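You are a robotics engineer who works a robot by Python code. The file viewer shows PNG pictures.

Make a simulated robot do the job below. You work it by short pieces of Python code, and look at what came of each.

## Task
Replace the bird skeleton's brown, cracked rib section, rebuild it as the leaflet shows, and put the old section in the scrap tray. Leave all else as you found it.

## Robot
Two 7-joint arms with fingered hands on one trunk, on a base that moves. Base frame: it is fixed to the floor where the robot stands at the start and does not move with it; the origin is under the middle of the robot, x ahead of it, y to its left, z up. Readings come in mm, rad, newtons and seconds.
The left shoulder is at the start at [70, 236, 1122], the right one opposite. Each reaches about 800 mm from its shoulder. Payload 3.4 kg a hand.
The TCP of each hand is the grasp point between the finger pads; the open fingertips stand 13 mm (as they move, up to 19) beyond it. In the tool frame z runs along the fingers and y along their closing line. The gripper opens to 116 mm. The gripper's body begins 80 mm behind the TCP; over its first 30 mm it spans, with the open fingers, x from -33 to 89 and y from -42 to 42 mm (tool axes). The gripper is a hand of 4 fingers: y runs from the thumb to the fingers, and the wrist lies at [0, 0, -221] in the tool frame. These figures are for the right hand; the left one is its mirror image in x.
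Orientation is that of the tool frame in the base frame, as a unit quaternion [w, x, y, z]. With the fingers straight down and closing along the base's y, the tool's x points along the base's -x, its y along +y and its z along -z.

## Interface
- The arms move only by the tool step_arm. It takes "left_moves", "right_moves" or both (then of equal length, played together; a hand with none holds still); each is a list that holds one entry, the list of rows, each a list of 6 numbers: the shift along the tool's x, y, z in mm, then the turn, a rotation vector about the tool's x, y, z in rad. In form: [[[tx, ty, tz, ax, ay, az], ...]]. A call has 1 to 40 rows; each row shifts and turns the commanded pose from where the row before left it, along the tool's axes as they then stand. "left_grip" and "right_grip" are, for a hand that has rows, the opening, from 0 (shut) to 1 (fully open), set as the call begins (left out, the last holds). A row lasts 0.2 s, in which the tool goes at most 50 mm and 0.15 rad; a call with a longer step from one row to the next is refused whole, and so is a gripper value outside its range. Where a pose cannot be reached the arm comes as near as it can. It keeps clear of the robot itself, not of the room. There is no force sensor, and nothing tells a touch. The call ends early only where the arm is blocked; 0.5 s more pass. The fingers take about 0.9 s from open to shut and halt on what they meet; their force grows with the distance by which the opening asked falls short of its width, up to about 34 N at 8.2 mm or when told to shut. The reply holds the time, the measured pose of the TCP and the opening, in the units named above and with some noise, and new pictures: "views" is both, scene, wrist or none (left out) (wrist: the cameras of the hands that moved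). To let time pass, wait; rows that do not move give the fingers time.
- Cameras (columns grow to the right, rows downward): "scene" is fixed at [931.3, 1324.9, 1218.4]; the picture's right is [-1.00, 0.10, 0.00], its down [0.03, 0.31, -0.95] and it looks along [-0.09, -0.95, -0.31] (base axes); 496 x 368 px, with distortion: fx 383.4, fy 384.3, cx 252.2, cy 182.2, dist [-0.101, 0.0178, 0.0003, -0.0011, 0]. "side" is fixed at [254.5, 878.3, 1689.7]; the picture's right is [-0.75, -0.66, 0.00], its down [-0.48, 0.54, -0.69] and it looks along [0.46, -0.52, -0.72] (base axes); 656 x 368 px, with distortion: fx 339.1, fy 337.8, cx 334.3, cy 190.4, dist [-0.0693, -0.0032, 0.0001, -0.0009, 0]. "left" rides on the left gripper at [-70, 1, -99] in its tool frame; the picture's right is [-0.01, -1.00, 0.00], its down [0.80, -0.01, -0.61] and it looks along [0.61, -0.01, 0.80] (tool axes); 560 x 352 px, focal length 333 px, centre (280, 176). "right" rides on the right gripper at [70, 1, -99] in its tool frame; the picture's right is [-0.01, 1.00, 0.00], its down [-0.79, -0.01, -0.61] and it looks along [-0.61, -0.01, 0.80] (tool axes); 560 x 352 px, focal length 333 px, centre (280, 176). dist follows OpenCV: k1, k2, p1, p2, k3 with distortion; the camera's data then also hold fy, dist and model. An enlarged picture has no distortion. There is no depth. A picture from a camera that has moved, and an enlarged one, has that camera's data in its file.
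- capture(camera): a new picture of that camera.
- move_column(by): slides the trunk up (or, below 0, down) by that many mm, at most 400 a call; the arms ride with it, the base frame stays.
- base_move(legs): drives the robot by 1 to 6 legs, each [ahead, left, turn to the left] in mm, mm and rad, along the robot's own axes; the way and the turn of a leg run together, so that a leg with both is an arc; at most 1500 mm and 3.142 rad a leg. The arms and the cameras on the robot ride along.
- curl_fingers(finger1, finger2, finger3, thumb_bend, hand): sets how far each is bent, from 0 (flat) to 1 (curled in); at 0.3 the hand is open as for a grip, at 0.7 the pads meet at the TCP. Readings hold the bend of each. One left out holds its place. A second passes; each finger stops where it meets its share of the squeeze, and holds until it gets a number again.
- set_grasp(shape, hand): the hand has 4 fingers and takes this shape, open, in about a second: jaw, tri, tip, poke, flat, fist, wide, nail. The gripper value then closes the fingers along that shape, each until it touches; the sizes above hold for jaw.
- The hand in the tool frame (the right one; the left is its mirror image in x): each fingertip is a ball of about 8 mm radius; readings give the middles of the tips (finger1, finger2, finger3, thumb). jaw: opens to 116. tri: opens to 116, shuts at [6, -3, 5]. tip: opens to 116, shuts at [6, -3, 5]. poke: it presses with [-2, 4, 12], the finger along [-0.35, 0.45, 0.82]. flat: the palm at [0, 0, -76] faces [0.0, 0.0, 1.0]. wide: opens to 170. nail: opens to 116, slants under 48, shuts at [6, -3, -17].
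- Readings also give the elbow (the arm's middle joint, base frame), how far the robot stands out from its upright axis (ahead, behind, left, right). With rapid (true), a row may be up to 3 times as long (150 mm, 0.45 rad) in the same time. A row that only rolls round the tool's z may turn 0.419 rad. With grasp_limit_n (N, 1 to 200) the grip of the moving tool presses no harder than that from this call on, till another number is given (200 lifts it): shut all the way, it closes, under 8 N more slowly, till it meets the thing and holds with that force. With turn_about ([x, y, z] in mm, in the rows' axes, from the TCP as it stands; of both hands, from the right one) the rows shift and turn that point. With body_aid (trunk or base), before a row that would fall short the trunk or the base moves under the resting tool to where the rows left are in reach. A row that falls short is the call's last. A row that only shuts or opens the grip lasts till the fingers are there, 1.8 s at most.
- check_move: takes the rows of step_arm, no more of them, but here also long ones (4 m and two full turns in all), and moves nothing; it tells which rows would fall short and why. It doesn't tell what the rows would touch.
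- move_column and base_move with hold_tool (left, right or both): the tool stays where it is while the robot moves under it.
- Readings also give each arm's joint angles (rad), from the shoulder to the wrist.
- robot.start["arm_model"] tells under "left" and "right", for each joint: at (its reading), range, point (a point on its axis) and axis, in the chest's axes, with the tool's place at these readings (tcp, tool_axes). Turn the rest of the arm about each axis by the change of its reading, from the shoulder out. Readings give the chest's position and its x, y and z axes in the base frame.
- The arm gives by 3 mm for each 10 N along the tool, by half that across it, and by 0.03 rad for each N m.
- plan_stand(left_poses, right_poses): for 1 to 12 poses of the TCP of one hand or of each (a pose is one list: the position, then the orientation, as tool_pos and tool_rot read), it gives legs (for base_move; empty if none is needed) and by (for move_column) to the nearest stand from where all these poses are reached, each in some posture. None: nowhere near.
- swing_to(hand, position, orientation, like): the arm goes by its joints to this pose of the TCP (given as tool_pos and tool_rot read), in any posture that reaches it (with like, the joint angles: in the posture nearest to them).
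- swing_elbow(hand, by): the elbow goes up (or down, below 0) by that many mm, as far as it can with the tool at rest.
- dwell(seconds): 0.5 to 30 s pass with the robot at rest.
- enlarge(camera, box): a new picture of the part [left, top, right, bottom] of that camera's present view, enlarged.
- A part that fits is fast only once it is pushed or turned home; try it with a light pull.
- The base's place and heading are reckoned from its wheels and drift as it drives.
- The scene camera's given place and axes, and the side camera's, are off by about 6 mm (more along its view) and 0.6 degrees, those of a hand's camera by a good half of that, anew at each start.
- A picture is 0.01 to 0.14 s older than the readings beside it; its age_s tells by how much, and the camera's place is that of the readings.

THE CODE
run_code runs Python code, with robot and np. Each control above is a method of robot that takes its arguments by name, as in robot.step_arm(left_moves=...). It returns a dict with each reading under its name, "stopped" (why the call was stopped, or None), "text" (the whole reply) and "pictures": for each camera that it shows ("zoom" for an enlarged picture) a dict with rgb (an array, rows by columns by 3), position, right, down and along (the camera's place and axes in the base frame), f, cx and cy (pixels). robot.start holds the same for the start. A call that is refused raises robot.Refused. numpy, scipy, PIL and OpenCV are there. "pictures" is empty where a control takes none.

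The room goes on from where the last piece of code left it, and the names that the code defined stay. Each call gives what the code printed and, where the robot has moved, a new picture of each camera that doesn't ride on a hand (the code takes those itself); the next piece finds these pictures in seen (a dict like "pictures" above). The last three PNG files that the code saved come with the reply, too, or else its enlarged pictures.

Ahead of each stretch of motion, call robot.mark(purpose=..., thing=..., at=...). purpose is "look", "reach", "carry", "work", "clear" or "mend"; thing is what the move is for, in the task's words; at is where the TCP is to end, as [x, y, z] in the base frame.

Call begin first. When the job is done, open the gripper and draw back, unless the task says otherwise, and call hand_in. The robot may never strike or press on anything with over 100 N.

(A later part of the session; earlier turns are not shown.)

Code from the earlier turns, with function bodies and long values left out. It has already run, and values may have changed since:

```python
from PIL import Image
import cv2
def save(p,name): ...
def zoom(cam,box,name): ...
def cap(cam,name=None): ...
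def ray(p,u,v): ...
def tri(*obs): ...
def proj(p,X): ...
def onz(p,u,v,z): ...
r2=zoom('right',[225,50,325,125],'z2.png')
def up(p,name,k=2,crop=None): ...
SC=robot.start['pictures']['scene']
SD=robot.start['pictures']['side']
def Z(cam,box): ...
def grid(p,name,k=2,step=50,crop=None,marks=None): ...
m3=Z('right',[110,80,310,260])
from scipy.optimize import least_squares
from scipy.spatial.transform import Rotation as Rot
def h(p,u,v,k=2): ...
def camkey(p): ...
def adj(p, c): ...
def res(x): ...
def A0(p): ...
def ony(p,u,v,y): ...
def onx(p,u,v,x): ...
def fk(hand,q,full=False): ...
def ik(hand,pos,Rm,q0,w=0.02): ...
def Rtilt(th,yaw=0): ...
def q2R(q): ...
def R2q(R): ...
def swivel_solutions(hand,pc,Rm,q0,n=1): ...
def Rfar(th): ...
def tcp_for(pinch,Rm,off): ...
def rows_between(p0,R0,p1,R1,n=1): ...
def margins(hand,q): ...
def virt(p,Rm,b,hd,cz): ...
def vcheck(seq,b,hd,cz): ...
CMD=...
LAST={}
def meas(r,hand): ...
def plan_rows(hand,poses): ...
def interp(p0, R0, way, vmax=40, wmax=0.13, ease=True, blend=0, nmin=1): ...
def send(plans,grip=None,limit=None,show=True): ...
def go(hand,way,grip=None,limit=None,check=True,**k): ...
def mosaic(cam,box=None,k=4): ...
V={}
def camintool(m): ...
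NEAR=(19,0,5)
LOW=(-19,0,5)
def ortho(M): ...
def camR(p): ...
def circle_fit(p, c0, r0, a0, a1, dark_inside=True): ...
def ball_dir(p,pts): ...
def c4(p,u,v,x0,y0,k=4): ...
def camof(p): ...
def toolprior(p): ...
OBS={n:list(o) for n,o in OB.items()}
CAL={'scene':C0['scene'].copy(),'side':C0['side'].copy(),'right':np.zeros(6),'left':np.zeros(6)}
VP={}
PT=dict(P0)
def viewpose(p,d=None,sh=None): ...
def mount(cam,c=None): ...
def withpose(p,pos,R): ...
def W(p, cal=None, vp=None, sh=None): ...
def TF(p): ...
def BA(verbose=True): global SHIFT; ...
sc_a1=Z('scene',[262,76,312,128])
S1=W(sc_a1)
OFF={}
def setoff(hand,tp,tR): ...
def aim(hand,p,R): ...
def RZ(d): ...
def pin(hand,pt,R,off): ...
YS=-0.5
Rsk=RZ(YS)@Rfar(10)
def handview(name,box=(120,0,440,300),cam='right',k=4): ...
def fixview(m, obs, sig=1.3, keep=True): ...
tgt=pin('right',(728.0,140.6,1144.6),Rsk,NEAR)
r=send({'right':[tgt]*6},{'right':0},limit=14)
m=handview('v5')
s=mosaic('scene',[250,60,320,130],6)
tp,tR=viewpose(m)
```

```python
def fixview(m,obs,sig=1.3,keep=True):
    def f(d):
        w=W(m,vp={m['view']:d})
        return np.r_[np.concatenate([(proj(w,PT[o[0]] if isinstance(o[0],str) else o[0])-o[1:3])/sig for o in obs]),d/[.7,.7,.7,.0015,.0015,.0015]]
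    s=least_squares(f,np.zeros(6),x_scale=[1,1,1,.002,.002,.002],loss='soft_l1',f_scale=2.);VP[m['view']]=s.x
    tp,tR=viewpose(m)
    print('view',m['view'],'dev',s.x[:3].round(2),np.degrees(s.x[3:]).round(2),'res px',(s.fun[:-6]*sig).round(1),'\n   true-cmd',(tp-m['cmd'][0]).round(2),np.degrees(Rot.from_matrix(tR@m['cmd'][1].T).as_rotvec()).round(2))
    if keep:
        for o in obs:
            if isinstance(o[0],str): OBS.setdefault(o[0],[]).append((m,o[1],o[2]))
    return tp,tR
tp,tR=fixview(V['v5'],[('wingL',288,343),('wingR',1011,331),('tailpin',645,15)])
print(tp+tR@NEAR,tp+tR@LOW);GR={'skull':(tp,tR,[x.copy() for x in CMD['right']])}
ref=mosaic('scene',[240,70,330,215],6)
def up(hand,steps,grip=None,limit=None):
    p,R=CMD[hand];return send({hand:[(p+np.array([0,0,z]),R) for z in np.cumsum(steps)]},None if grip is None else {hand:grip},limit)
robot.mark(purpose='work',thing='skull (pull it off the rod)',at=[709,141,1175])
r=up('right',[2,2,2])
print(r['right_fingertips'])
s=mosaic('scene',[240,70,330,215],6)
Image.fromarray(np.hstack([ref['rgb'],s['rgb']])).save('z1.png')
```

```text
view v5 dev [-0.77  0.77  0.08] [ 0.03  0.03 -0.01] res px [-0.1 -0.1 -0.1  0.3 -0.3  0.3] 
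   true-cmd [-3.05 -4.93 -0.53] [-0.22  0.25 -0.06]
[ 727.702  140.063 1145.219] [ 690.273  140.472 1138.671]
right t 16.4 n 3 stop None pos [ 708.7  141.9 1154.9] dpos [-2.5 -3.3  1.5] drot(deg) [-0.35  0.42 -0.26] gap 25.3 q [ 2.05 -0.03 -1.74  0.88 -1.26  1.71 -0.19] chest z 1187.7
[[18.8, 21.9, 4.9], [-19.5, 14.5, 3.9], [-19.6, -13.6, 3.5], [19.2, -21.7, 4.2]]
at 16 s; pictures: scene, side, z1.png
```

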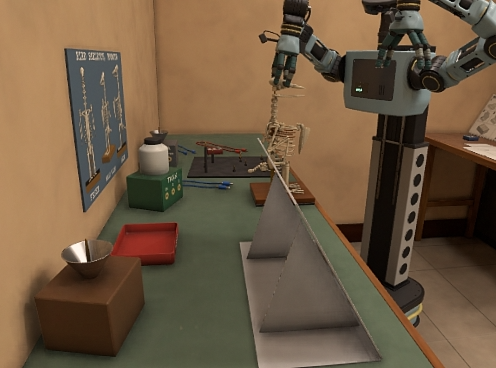

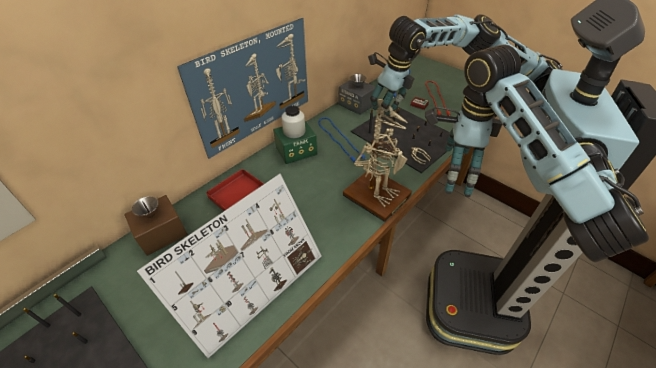

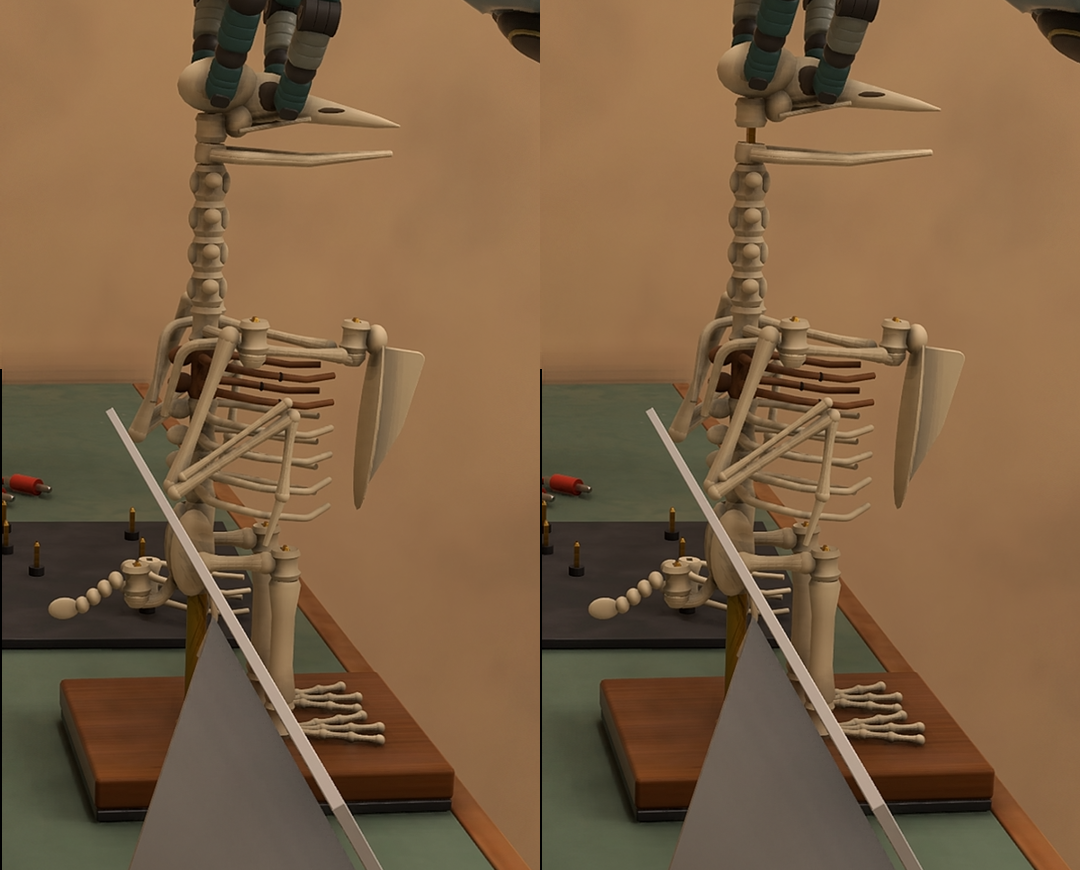

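```python
def findgold(m,c,rad=22):
    # centre of the brightest gold patch (the ridge on a pin's tip) near c
    u0,v0=int(round(c[0])),int(round(c[1]));H,Wd=m['rgb'].shape[:2]
    x0,y0=max(u0-rad,0),max(v0-rad,0);im=m['rgb'][y0:v0+rad+1,x0:u0+rad+1].astype(np.float32)
    if im.size==0: return None
    g=(im[...,0]+im[...,1])/2-im[...,2]*1.25
    g=cv2.GaussianBlur(g,(0,0),0.8);mx=g.max()
    if mx<35: return None
    mask=(g>0.72*mx).astype(np.uint8);n,lb=cv2.connectedComponents(mask)
    k=lb[np.unravel_index(g.argmax(),g.shape)];w=(g-0.72*mx).clip(0)*(lb==k);w=np.minimum(w,0.1*mx)
    ys,xs=np.indices(g.shape);return np.array([x0+(w*xs).sum()/w.sum(),y0+(w*ys).sum()/w.sum()])
def autofix(m,names,rad=24,keep=True):
    w=W(m);obs=[];H,Wd=m['rgb'].shape[:2]
    for n in names:
        if (PT[n]-w['position'])@w['along']<20: continue
        c=proj(w,PT[n])
        if not(8<c[0]<Wd-8 and 8<c[1]<H-8): continue
        g=findgold(m,c,rad)
        if g is not None: obs.append((n,float(g[0]),float(g[1])))
    print([(o[0],round(o[1],1),round(o[2],1)) for o in obs]);m['obs']=obs
    if not obs: return viewpose(m)
    return fixview(m,obs,keep=keep)
m=handview('v6');tp,tR=autofix(m,['wingL','wingR','tailpin'])
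print(tp-GR['skull'][0])
r=up('right',[5,7,6])
print(r['right_fingertips'])
m=handview('v7');tp,tR=autofix(m,['wingL','wingR','tailpin']);print(tp-GR['skull'][0])
grid(m,'z1.png',1,step=100,marks=[o[1:] for o in m['obs']])
s=mosaic('scene',[250,55,320,125],6);grid(s,'z2.png',2,step=50);V['s7']=s
d=mosaic('side',[355,80,425,150],6);grid(d,'z3.png',2,step=50);V['d7']=d
```

```text
[('wingL', 303.4, 336.5), ('wingR', 1003.8, 325.3), ('tailpin', 646.6, 16.7)]
view v6 dev [ 0.14 -0.32  0.42] [ 0.   -0.01  0.04] res px [-0.3  0.8  0.6 -0.7 -0.1 -0.1] 
   true-cmd [-2.26 -3.93  0.94] [-0.32  0.36 -0.16]
[0.79  0.998 7.469]
right t 17.4 n 3 stop None pos [ 708.1  143.6 1171.7] dpos [-3.1 -1.6  0.3] drot(deg) [-0.25  0.42 -0.13] gap 25.7 q [ 2.07 -0.06 -1.72  0.8  -1.26  1.75 -0.23] chest z 1187.7
[[18.8, 21.9, 4.9], [-19.5, 14.5, 3.9], [-19.6, -13.6, 3.5], [19.2, -21.7, 4.2]]
[('wingL', 337.7, 315.0), ('wingR', 992.8, 305.3), ('tailpin', 656.0, 16.0)]
view v7 dev [0.71 0.48 0.33] [ 0.03 -0.02  0.03] res px [-0.8  0.4  0.5 -0.8 -0.1  0.1] 
   true-cmd [-2.28 -1.85  0.69] [-0.24  0.35 -0.09]
[ 0.769  3.078 25.223]
at 17 s; pictures: scene, side, z1.png, z2.png, z3.png
```

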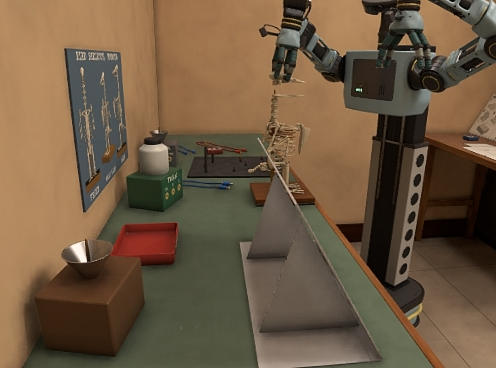

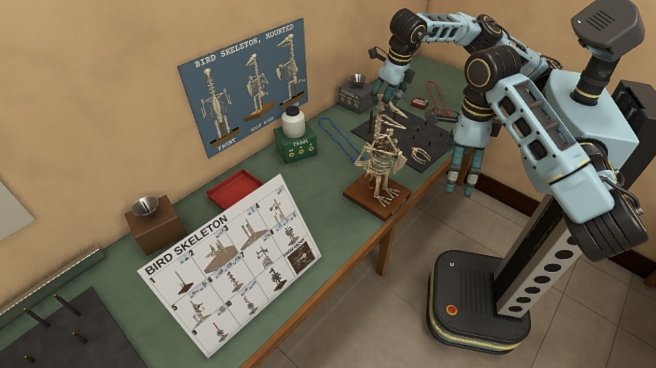

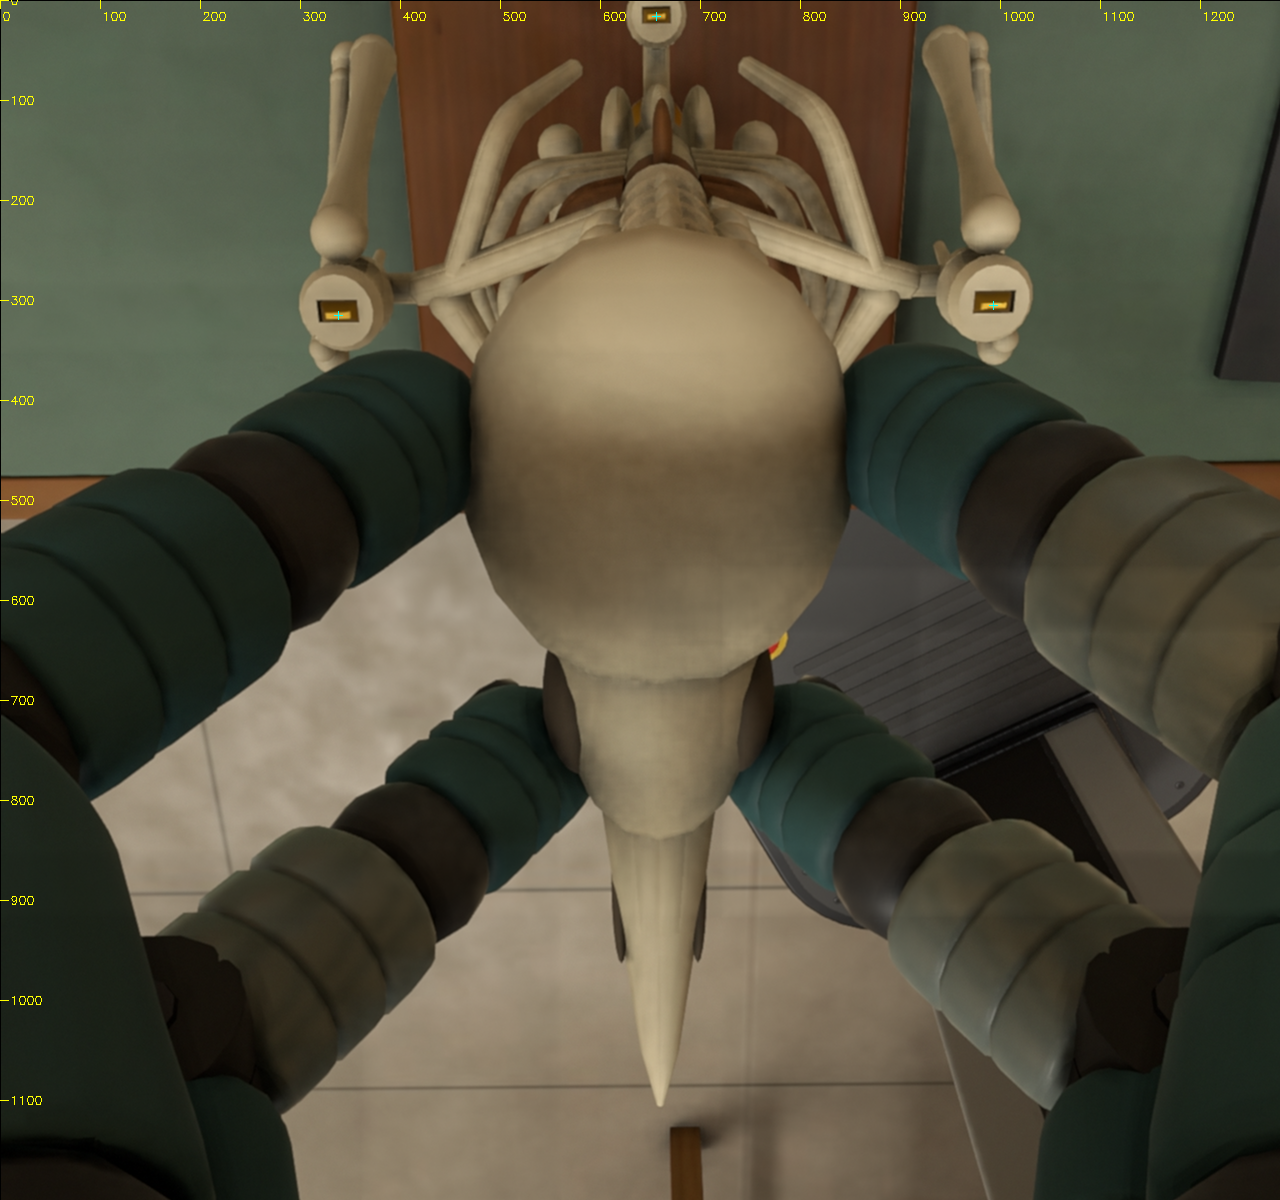

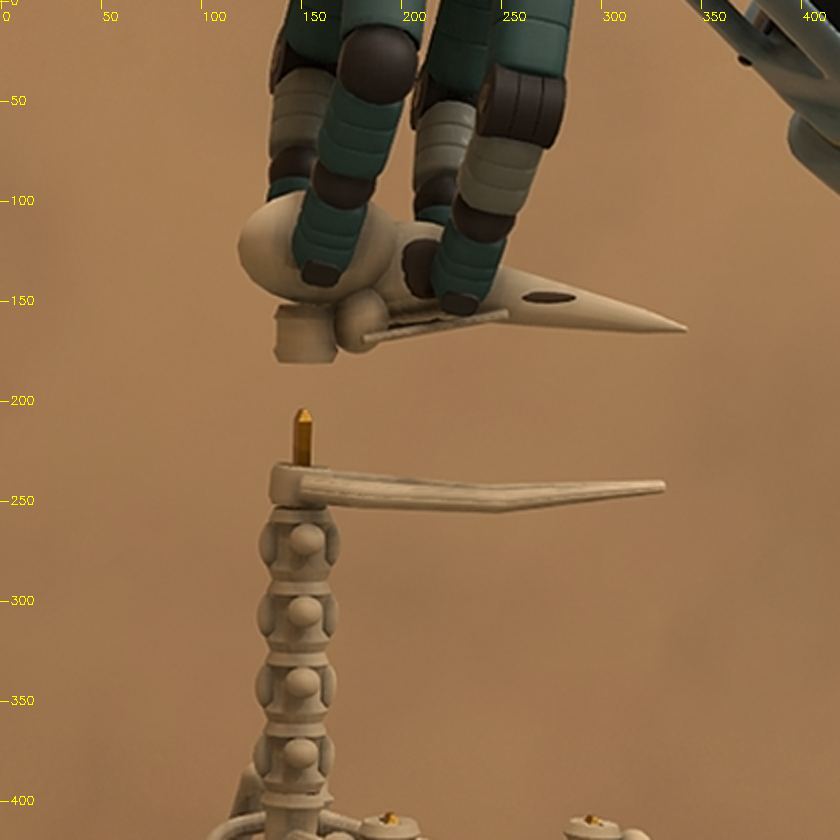

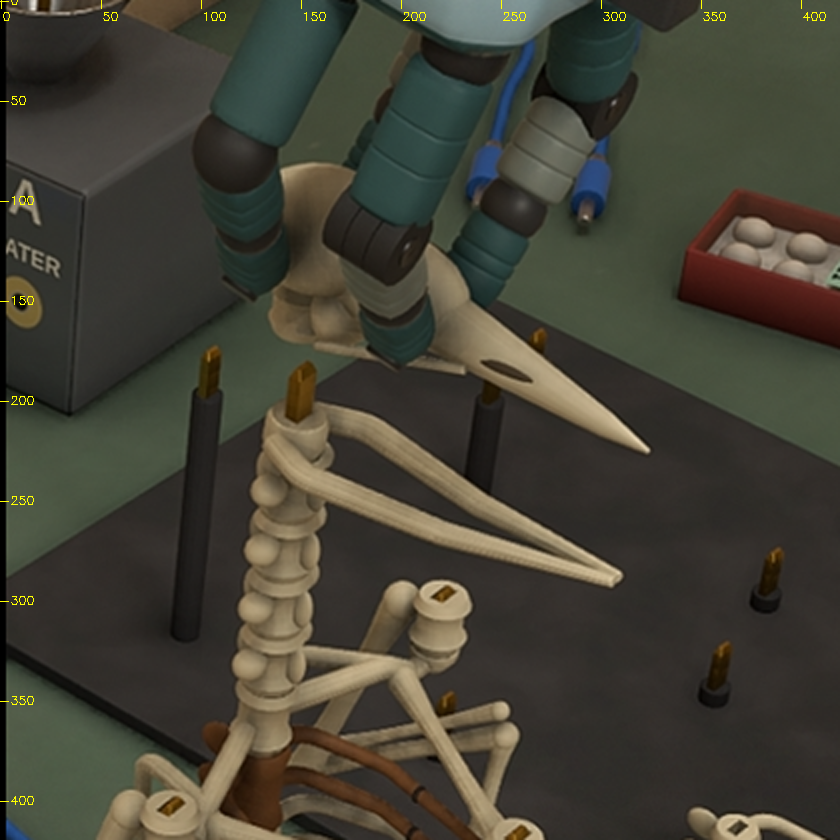

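```python
OBS['rod']=[h(V['s7'],304,409),h(V['d7'],304,365)]
OBS['jawtip']+= [h(V['s7'],664,486),h(V['d7'],618,577)]
BA()
print('rod',PT['rod'])
tp,tR=viewpose(V['v7'])
print('beak now',tri((W(V['v7']),660,1106),h(W(V['s7']),687,328),h(W(V['d7']),650,452)))
t5p,t5R=viewpose(V['v5'])
def carried(X,a=(t5p,t5R),b=(tp,tR)): return b[0]+b[1]@a[1].T@(np.array(X)-a[0])
print('beak if rigid',carried(PT['beak']),'hub if rigid',carried([PT['rod'][0],PT['rod'][1],1116.5]))
print('hub scene',ony(*h(W(V['s7']),305,359),143.4))
print('cran centre',onz(W(V['v7']),657,450,1170.6),carried([724.6,140.7,1145.4]))
for n in PT: print(n,PT[n].round(1))
```

```text
cost 47.8 n 279 shift [ 2.2    0.302 -0.011]
scene [-7.25  4.11  3.55] [ 0.31  1.27 -0.39]
side [-5.46 -3.62  5.59] [-0.21  0.19 -0.02]
right [-2.54  1.7  -5.69] [-0.09  0.15 -0.06]
left [0. 0. 0.] [0. 0. 0.]
v0 [ 0.02  0.   -0.12] [ 0.    0.01 -0.01]
v1 [ 0.58 -0.04  0.52] [0.   0.02 0.02]
v2 [-0.19  0.52  0.25] [ 0.04 -0.02 -0.01]
v3 [-0.41 -0.69 -0.57] [-0.07 -0.01  0.02]
v4 [-0.21 -0.31 -0.17] [-0.01  0.02  0.01]
v5 [-0.68  0.6  -0.06] [ 0.02  0.03 -0.02]
v6 [ 0.15 -0.41  0.12] [-0.02 -0.02  0.02]
v7 [0.69 0.31 0.04] [ 0.02 -0.03  0.01]
big: []
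rod [ 726.939  140.629 1130.939]
beak now (array([ 629.3,  143.9, 1151.5]), array([0.1, 0.3, 0.3]))
beak if rigid [ 629.782  144.339 1151.1  ] hub if rigid [ 727.55   143.687 1141.554]
hub scene [ 727.623  143.4   1143.473]
cran centre [ 726.961  143.195 1170.6  ] [ 725.249  143.77  1170.457]
J [ 941.8 -140.4  908.9]
H [ 912.5 -285.8  847.2]
G [ 937.1 -359.8  813.5]
I [ 947.2 -215.5  812. ]
C [ 787.4 -356.9  813.5]
D [ 791.3 -295.5  813.5]
E [ 775.3 -234.7  813.5]
F [ 831.8 -144.2  813.6]
A [ 694.3 -329.1  813.5]
B [ 700.2 -239.7  813.5]
K [ 711.  -135.   824.8]
matFR [ 994.6 -403.8  787.8]
matFL [1013.9  -95.2  787.7]
beak [ 629.2  141.2 1125.9]
jawtip [ 632.8  140.9 1112.3]
stpin [ 647.1  141.1 1027. ]
wingL [ 713.3  200.8 1037.1]
tailpin [760.2 140.  897.1]
hipL [685.7 166.8 911.2]
hipR [685.8 114.3 911.1]
wingR [ 712.7   80.3 1036.9]
rod [ 726.9  140.6 1130.9]
at 17 s; pictures: none, as the robot has not moved
```

```python
print('new rib yaw:');r2['cam']='right';r2['tool']=m3['tool'];r2['view']='v0'
a=onz(W(r2),227,54,815);b=onz(W(r2),335,59,815);c=onz(W(r2),272,273,824.7);print(a,b,c,np.degrees(np.arctan2(*(c-(a+b)/2)[[1,0]])))
YM=-3.6
HELD={}
def hold(hand,tp,tR,hub,Rpart): HELD[hand]=(tR.T@(np.array(hub,float)-tp),tR.T@Rpart)
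def place(hand,hub,yaw):
    o,Rr=HELD[hand];R=RZ(yaw)@Rr.T;return aim(hand,np.array(hub,float)-R@o,R)
def hubnow(hand,tp,tR):
    o,Rr=HELD[hand];return tp+tR@o,np.degrees(Rot.from_matrix(tR@Rr).as_rotvec())
tp,tR=viewpose(V['v7'])
hold('right',tp,tR,(727.3,143.4,1143.4),tR@t5R.T@RZ(YS));print(HELD['right'][0])
setoff('right',tp,tR)
robot.mark(purpose='carry',thing='skull',at=[676,-328,824])
r=go('right',[place('right',(722,10,1125),-1.5),place('right',(696,-290,880),YM)],blend=40)
m=handview('v8',(0,0,560,352),k=4);tp,tR=autofix(m,['A','B','E','D','C'],rad=30,keep=False)
grid(m,'z1.png',1,step=100,marks=[proj(W(m),PT[n]) for n in 'ABK'],crop=[0,0,2240,800])
print(hubnow('right',tp,tR))
```

```text
new rib yaw:
[ 644.122 -146.758  815.   ] [ 646.214 -114.301  815.   ] [ 711.36  -135.108  824.7  ] -3.956516634749265
[13.296 -0.407 31.14 ]
right t 21.6 n 15 stop None pos [ 675.5 -287.8  907.5] dpos [-4.4 -0.6 -0.5] drot(deg) [-0.35  0.05 -0.18] gap 25.7 q [ 1.94  1.82 -2.17  2.44 -1.98  1.43 -0.35] chest z 1187.7
[('A', 1383.7, 273.7), ('B', 792.8, 276.2)]
view v8 dev [ 2.88 -1.5   0.28] [-0.02 -0.03  0.03] res px [ 0.9 -1.1 -0.4  0.4] 
   true-cmd [-1.31 -2.46 -1.34] [-0.37 -0.05 -0.04]
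(array([ 697.18 , -290.484,  878.382]), array([-0.108, -0.384, -3.531]))
at 22 s; pictures: scene, side
```

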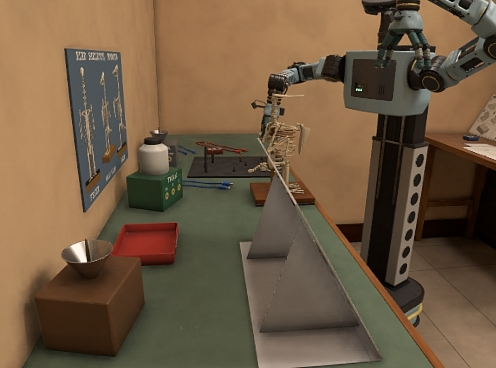

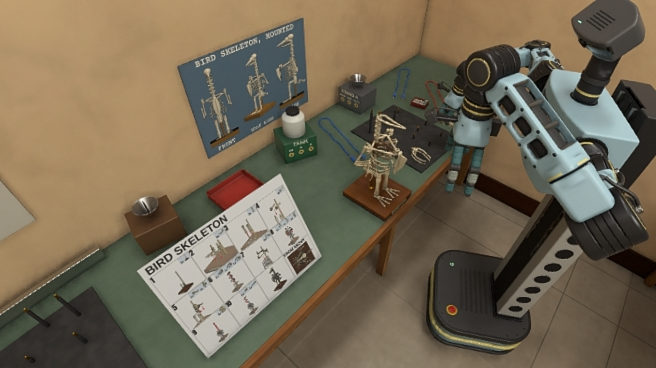

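```python
m=V['v8']
def small(p,name,marks=None,crop=None,k=1.0,step=100):
    im=p['rgb'].copy()
    x0,y0,x1,y1=crop or (0,0,im.shape[1],im.shape[0]);im=cv2.resize(im[y0:y1,x0:x1],None,fx=k,fy=k,interpolation=cv2.INTER_AREA if k<1 else cv2.INTER_CUBIC).copy()
    if step:
        for u in range(-(-x0//step)*step,x1,step):
            U=int((u-x0+.5)*k);cv2.line(im,(U,0),(U,8),(255,255,0),1);cv2.putText(im,str(u),(U+2,20),0,0.4,(255,255,0),1)
        for v in range(-(-y0//step)*step,y1,step):
            U=int((v-y0+.5)*k);cv2.line(im,(0,U),(8,U),(255,255,0),1);cv2.putText(im,str(v),(10,U+4),0,0.4,(255,255,0),1)
    for mm in (marks if marks is not None else []):
        if np.all(np.isfinite(mm)) and np.abs(mm).max()<1e5: cv2.drawMarker(im,(int(round((mm[0]-x0+.5)*k-.5)),int(round((mm[1]-y0+.5)*k-.5))),(0,255,255),cv2.MARKER_CROSS,9,1)
    if name: Image.fromarray(im).save(name)
    return im
small(m,'z1.png',marks=[proj(W(m),PT[n]) for n in 'ABK'],k=0.55,step=200)
Image.fromarray(np.hstack([small(m,None,marks=[o[1:]],crop=(int(o[1])-70,int(o[2])-90,int(o[1])+70,int(o[2])+50),k=4,step=20) for o in m['obs']])).save('z2.png')
s=mosaic('scene',[235,110,305,185],6);V['s8']=s
tp,tR=viewpose(m);grid(s,'z3.png',2,step=50,marks=[proj(W(s),X) for X in(PT['A'],PT['B'],hubnow('right',tp,tR)[0])])
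```

```text
at 22 s; pictures: z1.png, z2.png, z3.png
```

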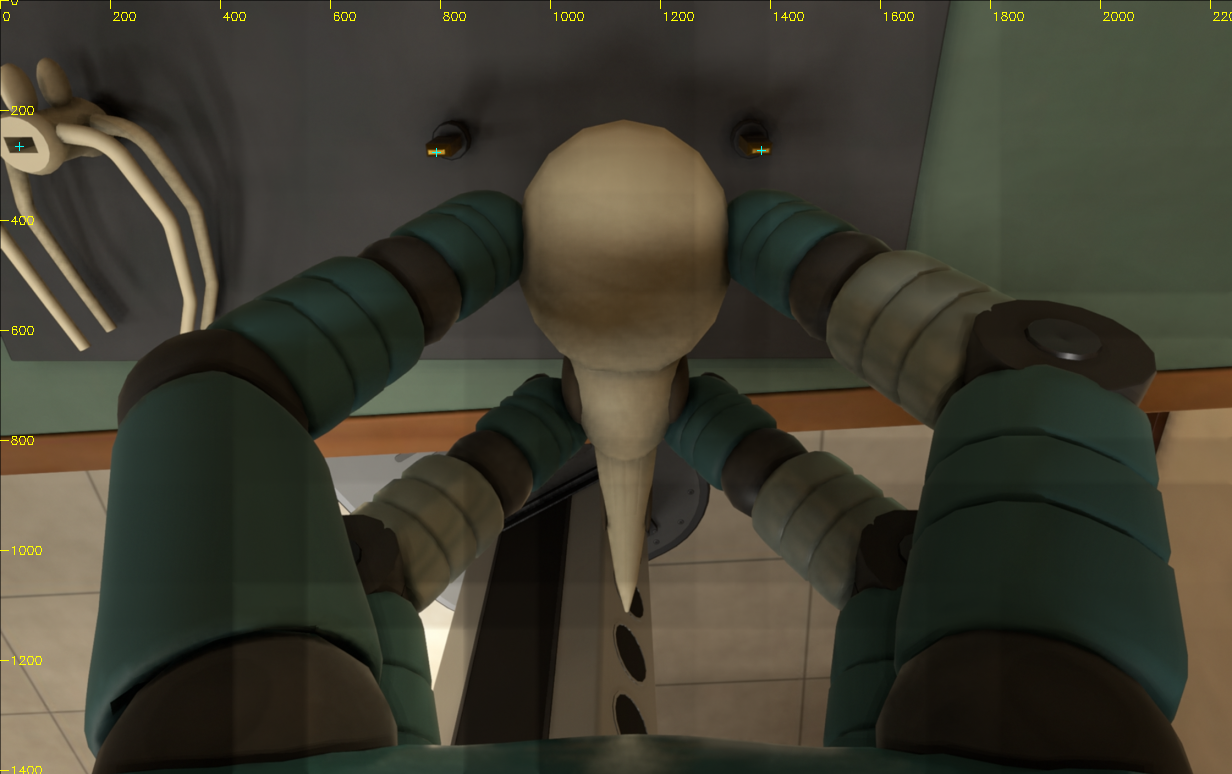

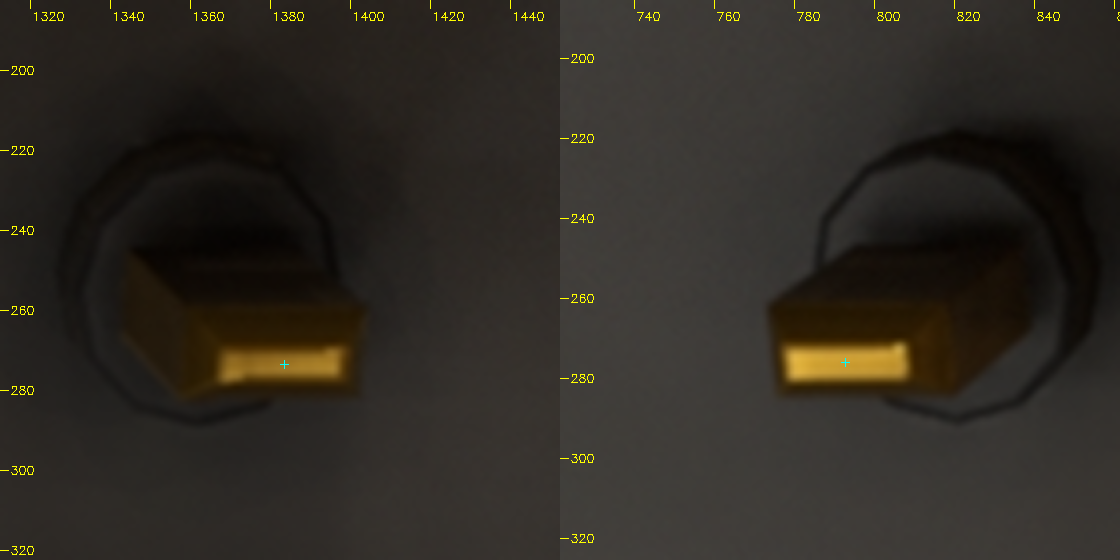

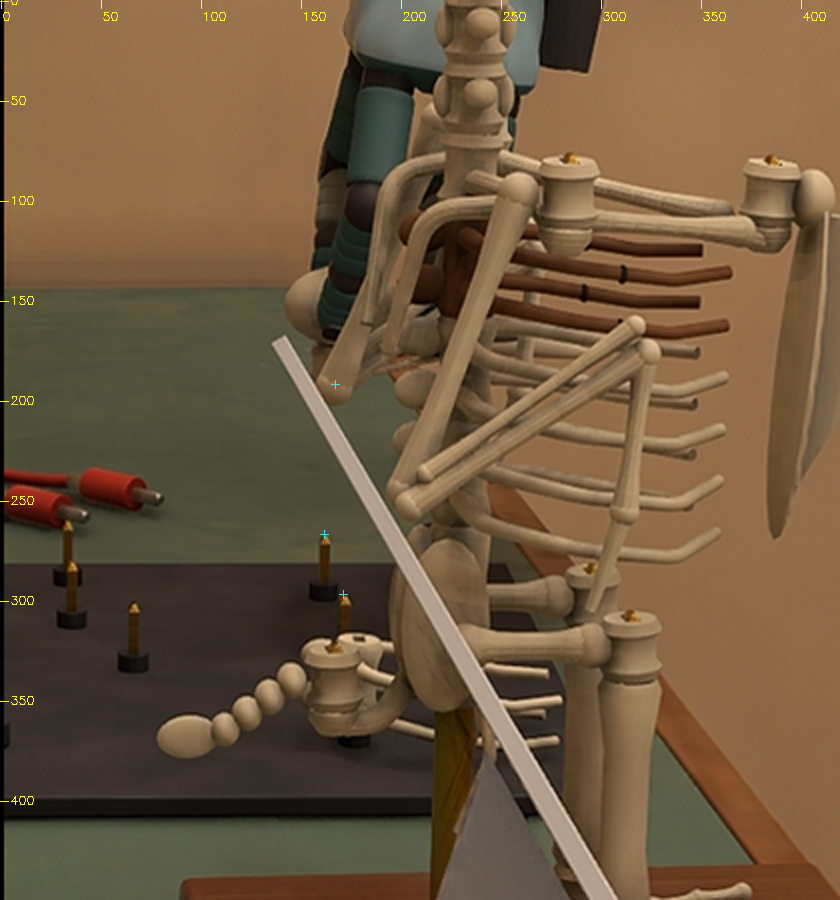

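```python
m=V['v8']
for o in m['obs']: OBS[o[0]].append((m,o[1],o[2]))
OBS['K'].append((m,36,263,2.5))
BA()
for n in 'ABK': print(n,PT[n].round(2))
tp,tR=viewpose(m);setoff('right',tp,tR);print(OFF['right'][0],hubnow('right',tp,tR))
A=PT['A']
r=go('right',[place('right',A+[0,0,30],YM),place('right',A+[0,0,6],YM)],vmax=22,blend=15)
m=handview('v9',(0,0,560,200),k=4);tp,tR=autofix(m,['B'],rad=30,keep=False)
small(m,'z1.png',marks=[proj(W(m),PT[n]) for n in 'ABK'],k=0.55,step=200)
print(hubnow('right',tp,tR),A)
s=mosaic('scene',[235,125,290,175],6);V['s9']=s
grid(s,'z2.png',3,step=50,marks=[proj(W(s),X) for X in(PT['A'],PT['B'],hubnow('right',tp,tR)[0])])
d=mosaic('side',[410,100,470,160],6);V['d9']=d
grid(d,'z3.png',2,step=50,marks=[proj(W(d),X) for X in(PT['A'],PT['B'],hubnow('right',tp,tR)[0])])
```

```text
cost 51.9 n 291 shift [ 1.07   2.022 -0.012]
scene [-12.98   4.65   4.17] [ 0.34  1.54 -0.34]
side [-8.46 -4.57  5.7 ] [-0.24  0.33  0.14]
right [-2.43  1.64 -5.76] [-0.1   0.09  0.07]
left [ 0. -0. -0.] [ 0. -0.  0.]
v0 [ 0.01  0.02 -0.18] [ 0.01  0.01 -0.01]
v1 [ 0.27 -0.07  0.48] [ 0.    0.04 -0.01]
v2 [-0.27  0.51  0.3 ] [ 0.04 -0.01 -0.01]
v3 [-0.45 -0.66 -0.55] [-0.07 -0.    0.01]
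v4 [-0.27 -0.27 -0.17] [-0.01  0.02  0.01]
v5 [-0.73  0.65 -0.07] [ 0.03  0.04 -0.02]
v6 [ 0.11 -0.36  0.11] [-0.02 -0.01  0.01]
v7 [0.64 0.35 0.03] [ 0.02 -0.03  0.01]
v8 [ 0.54 -0.12  0.07] [-0.   -0.02 -0.  ]
big: []
A [ 691.91 -327.57  814.06]
B [ 698.19 -238.58  814.  ]
K [ 709.61 -134.32  825.07]
[-3.659 -1.088 -1.556] (array([ 694.827, -289.109,  878.161]), array([-0.088, -0.369, -3.562]))
right t 23.1 n 5 stop None pos [ 674.3 -328.4  850.9] dpos [-2.8 -2.7  0.9] drot(deg) [-0.33  0.25 -0.02] gap 25.7 q [ 1.72  1.89 -2.17  2.36 -2.1   1.21 -0.44] chest z 1188.1
[('B', 343.6, 360.2)]
view v9 dev [0.14 0.75 0.38] [ 0.02 -0.    0.  ] res px [-0.3  0. ] 
   true-cmd [-3.24 -1.57  0.81] [-0.32  0.25  0.03]
(array([ 692.188, -327.997,  822.335]), array([ 0.022,  0.284, -3.495])) [ 691.91  -327.567  814.058]
at 23 s; pictures: scene, side, z1.png, z2.png, z3.png
```

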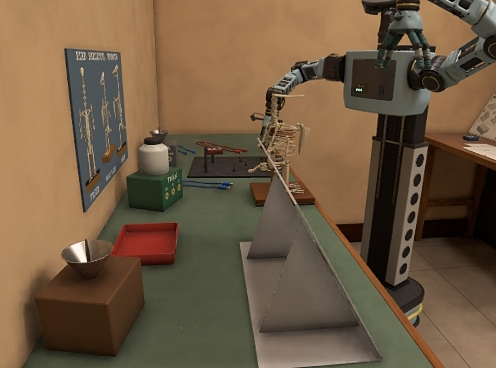

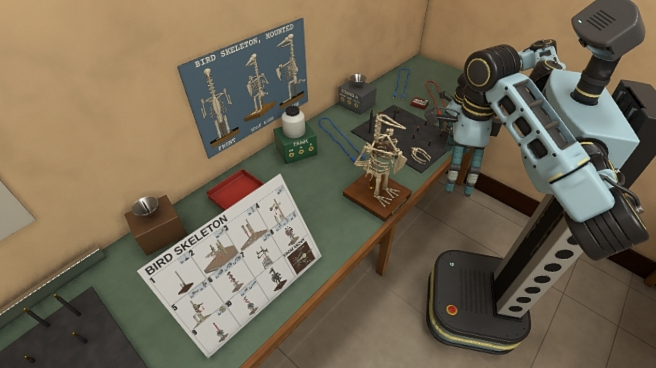

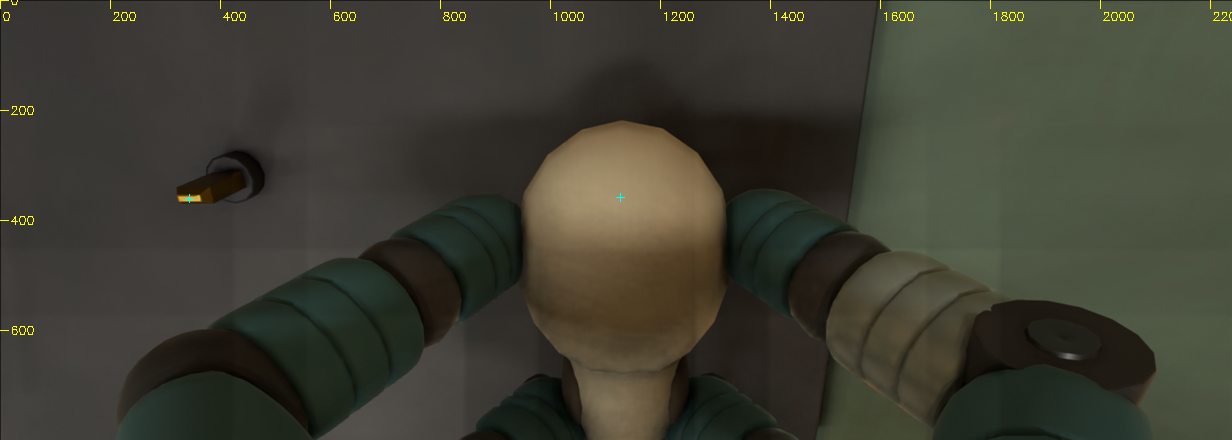

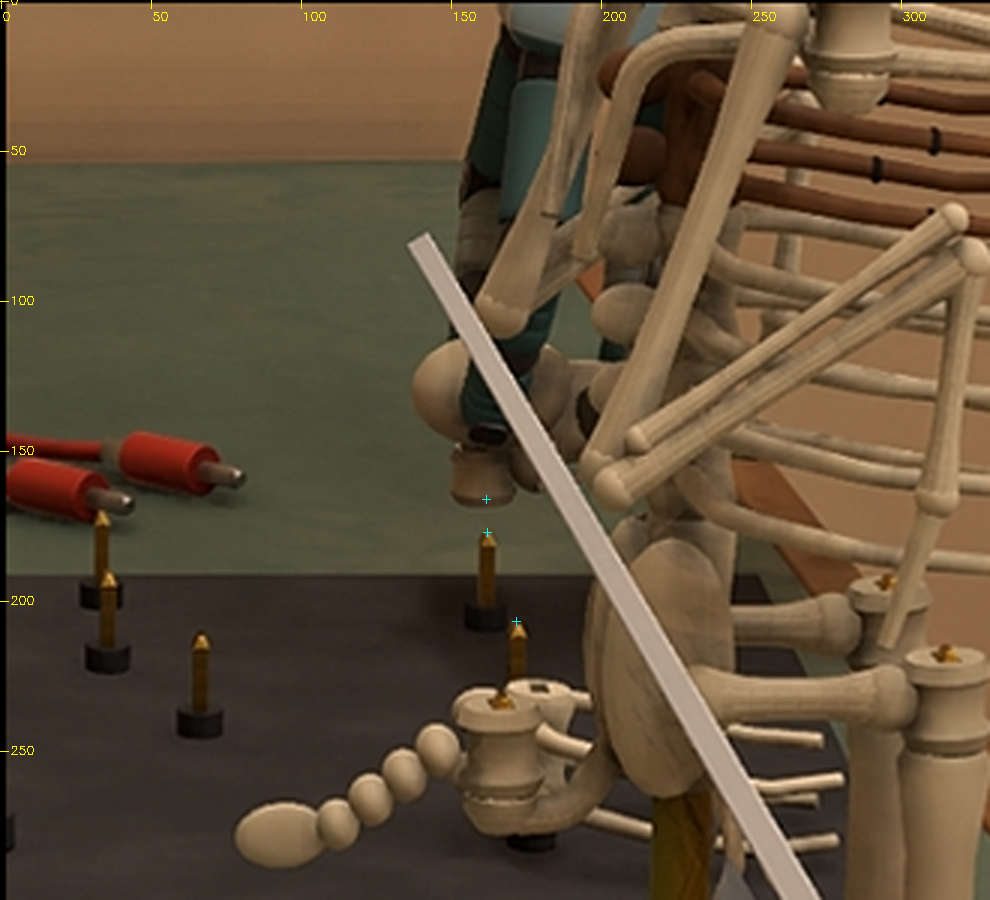

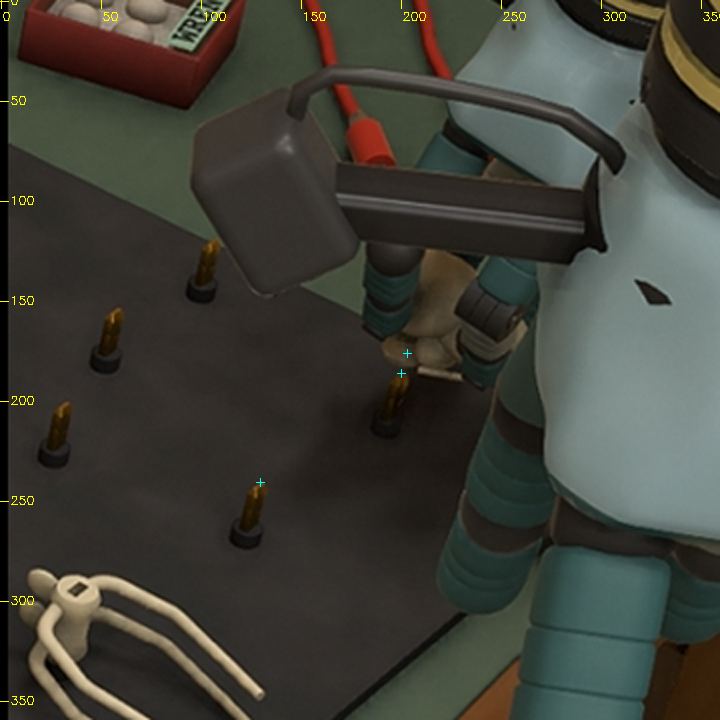

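```python
def around(cam,X,half=10):
    # six-fold picture of a fixed camera round a point
    b=SC if cam=='scene' else SD
    w=adj(b,CAL[cam]);d=np.array(X,float)-w['position'];x=d@w['right']/(d@w['along']);y=d@w['down']/(d@w['along'])
    k=1+b['dist'][0]*(x*x+y*y)+b['dist'][1]*(x*x+y*y)**2
    u,v=b['cx']+b['f']*x*k,b['cy']+b['fy']*y*k
    hw,hh=(41,30) if cam=='scene' else (54,31)
    z=Z(cam,[u-hw,v-hh,u+hw,v+hh]);z['cam']=cam;return z
def closeup(z,X,name=None,half=(45,45),k=7,marks=(),gain=1.0,lines=()):
    c=proj(W(z),X);x0,y0=int(c[0]-half[0]),int(c[1]-half[1]);x0=max(x0,0);y0=max(y0,0)
    zz=dict(z);zz['rgb']=(z['rgb'].astype(np.float32)*gain).clip(0,255).astype(np.uint8)
    im=small(zz,None,marks=[proj(W(z),M) for M in marks],crop=(x0,y0,x0+2*half[0],y0+2*half[1]),k=k,step=10)
    for P,Q in lines:
        for f in np.linspace(0,1,25):
            a=proj(W(z),np.array(P)*(1-f)+np.array(Q)*f);cv2.circle(im,(int(round((a[0]-x0+.5)*k-.5)),int(round((a[1]-y0+.5)*k-.5))),1,(0,255,255),-1)
    if name:Image.fromarray(im).save(name)
    return im
def ring(c,r=8,n=24): return [np.array(c)+r*np.array([np.cos(a),np.sin(a),0]) for a in np.linspace(0,2*np.pi,n,endpoint=False)]
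hb=hubnow('right',*viewpose(V['v9']))[0]
za=around('scene',A);zb=around('side',A)
closeup(za,A,'z1.png',gain=1.6,marks=ring(hb+[0,0,1.5],8,16)+[A,A-[0,0,19]],k=9)
closeup(zb,A,'z2.png',gain=1.8,marks=ring(hb+[0,0,1.5],8,16)+[A,A-[0,0,19]],k=9)
```

```text
at 23 s; pictures: z1.png, z2.png
```

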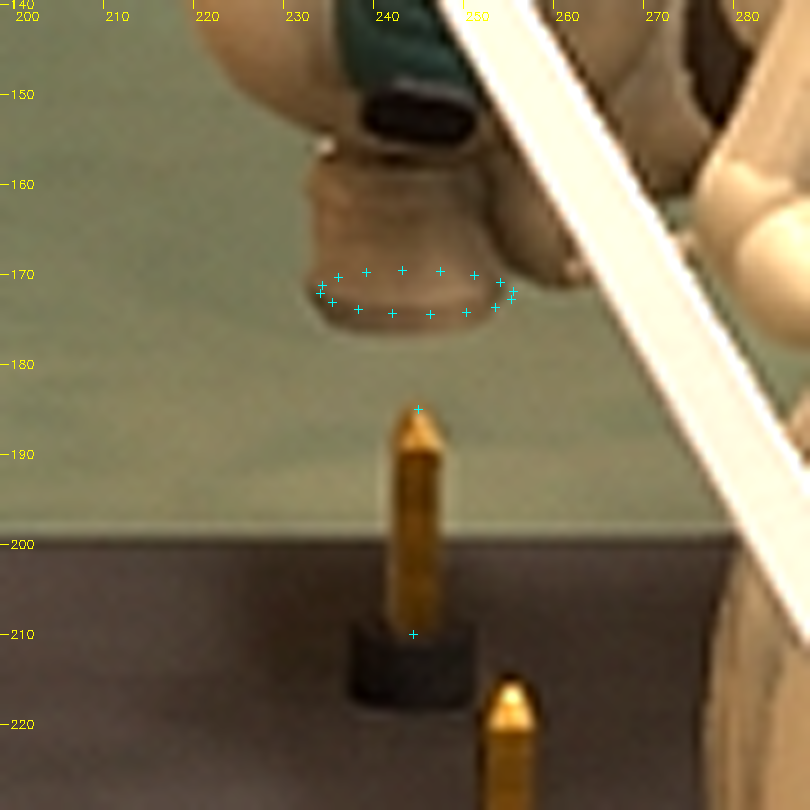

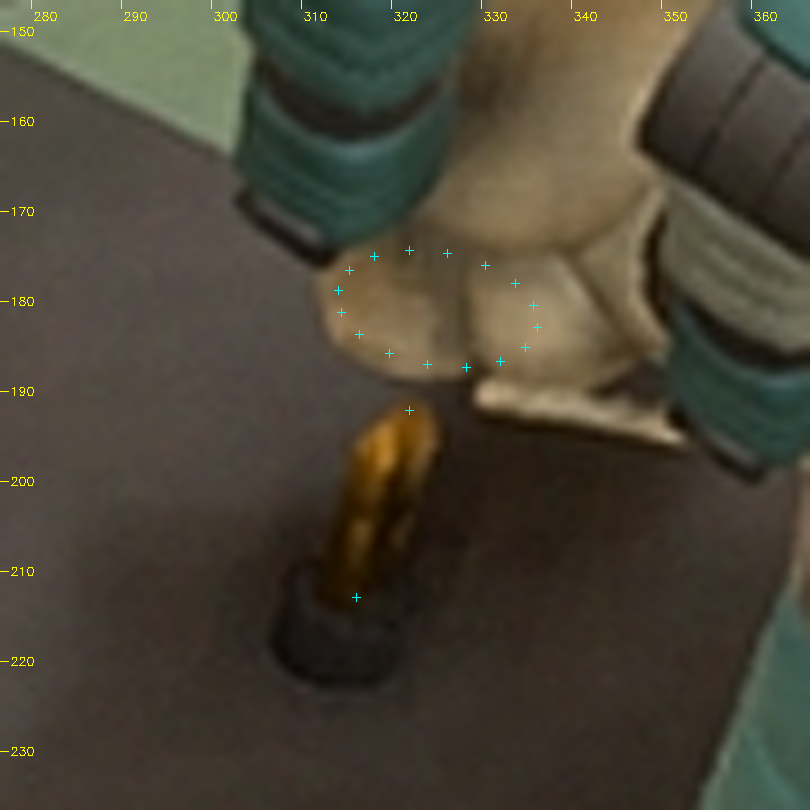

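```python
for k in['v2','v3','v4','v5','v6','v7','v8','v9']:
    m=V[k];rd=m['reading'];tp,tR=viewpose(m)
    Rc=np.array(rd['chest axes']).T;pc=np.array(rd['chest position'])
    p,R=fk('right',m['q']);Rh=RZ(np.degrees(0.4845));pw=np.array([223.2,-115.5,1187.7])+Rh@p
    print(k,'true-cmd',(tp-m['cmd'][0]).round(1),' fk-cmd',(pw-m['cmd'][0]).round(1),' read-true',(m['tool'][0]-tp).round(1),'chest',pc,Rc[:,2],rd['robot x, y, heading'],m['q'])
```

```text
v2 true-cmd [-3.5 -1.5 -0.5]  fk-cmd [-3.5 -6.2  2.4]  read-true [ 0.5 -0.4 -0. ] chest [ 219.3 -113.7 1187.7] [0.002 0.002 1.   ] [220.2, -117.9, 0.484] [ 2.166 -0.087 -1.815  0.62  -1.173  1.915  0.651]
v3 true-cmd [-1.6 -2.5 -1.1]  fk-cmd [-1.6 -6.6  2. ]  read-true [0.6 1.3 0.2] chest [ 219.3 -113.6 1187.7] [0.002 0.003 1.   ] [220.2, -117.9, 0.484] [ 2.15  -0.066 -1.723  0.817 -1.262  1.784 -0.227]
v4 true-cmd [-2.8 -4.5 -1.1]  fk-cmd [-3.1 -8.   2.1]  read-true [ 1.2  0.8 -0. ] chest [ 219.5 -113.7 1187.7] [0.002 0.002 1.   ] [220.2, -117.9, 0.484] [ 2.044  0.007 -1.74   0.946 -1.267  1.688 -0.171]
v5 true-cmd [-3.  -5.1 -0.7]  fk-cmd [-3.2 -8.4  1.4]  read-true [ 0.8 -1.3  1.1] chest [ 219.4 -113.6 1187.7] [0.002 0.003 1.   ] [220.2, -117.9, 0.484] [ 2.04  -0.007 -1.742  0.922 -1.267  1.693 -0.173]
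v6 true-cmd [-2.3 -4.   0.6]  fk-cmd [-2.2 -7.   3.3]  read-true [-0.2  0.7  0.9] chest [ 219.4 -114.2 1187.7] [0.002 0.002 1.   ] [220.2, -117.9, 0.484] [ 2.047 -0.028 -1.737  0.876 -1.264  1.712 -0.194]
v7 true-cmd [-2.3 -2.   0.4]  fk-cmd [-2.6 -5.1  3.4]  read-true [-0.7  0.4 -0.1] chest [ 219.4 -113.7 1187.7] [0.002 0.002 1.   ] [220.2, -117.8, 0.484] [ 2.068 -0.063 -1.724  0.799 -1.258  1.747 -0.232]
v8 true-cmd [-3.7 -1.1 -1.6]  fk-cmd [-2.7 -2.   0.3]  read-true [-0.7  0.5  1.1] chest [ 220.8 -116.4 1187.7] [0.002 0.001 1.   ] [220.2, -117.9, 0.484] [ 1.943  1.824 -2.166  2.445 -1.977  1.429 -0.347]
v9 true-cmd [-3.2 -1.6  0.8]  fk-cmd [-2.5 -2.1  0.3]  read-true [ 0.4 -1.1  0.1] chest [ 220.7 -116.5 1188.1] [0.002 0.    1.   ] [220.2, -117.9, 0.484] [ 1.719  1.892 -2.169  2.361 -2.096  1.213 -0.438]
at 23 s; pictures: none, as the robot has not moved
```

```python
def fkw(hand,rd):
    p,R=fk(hand,np.array(rd[hand+'_joint angles']));Rh=RZ(np.degrees(0.4845))
    return np.array([220.0,-115.0,rd['chest position'][2]])+Rh@p,Rh@R
def rel(hand,steps,grip=None,limit=None):
    p,R=CMD[hand];return send({hand:[(p+d,R) for d in np.cumsum(np.array(steps,float),axis=0)]},None if grip is None else {hand:grip},limit)
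def since(hand,m):
    # pose now, from the view m and the change of the joint readings
    p0,R0=fkw(hand,m['reading']);p1,R1=fkw(hand,LAST[hand]);tp,tR=viewpose(m)
    return tp+p1-p0,R1@R0.T@tR
tp,tR=viewpose(V['v9']);o,Rr=HELD['right'];HELD['right']=(o+tR.T@np.array([1.0,0.2,0]),Rr)
e=A-hubnow('right',tp,tR)[0];print(e)
r=rel('right',[[e[0]/2,e[1]/2,-3.5],[e[0]/2,e[1]/2,-3.3]])
hb=hubnow('right',*since('right',V['v9']))[0];print(hb-A)
za=around('scene',A);zb=around('side',A)
Image.fromarray(np.hstack([closeup(z,A,None,gain=1.6,marks=ring(hb+[0,0,1.5],8,16)+[A,A-[0,0,19]],k=7) for z in(za,zb)])).save('z1.png')
```

```text
[-1.277  0.231 -8.277]
right t 24.0 n 2 stop None pos [ 673.5 -327.1  844.8] dpos [-2.3 -1.6  1.6] drot(deg) [-0.33  0.25 -0.02] gap 25.7 q [ 1.71  1.88 -2.18  2.35 -2.11  1.19 -0.43] chest z 1188.0
[1.717 0.067 2.684]
at 24 s; pictures: scene, side, z1.png
```

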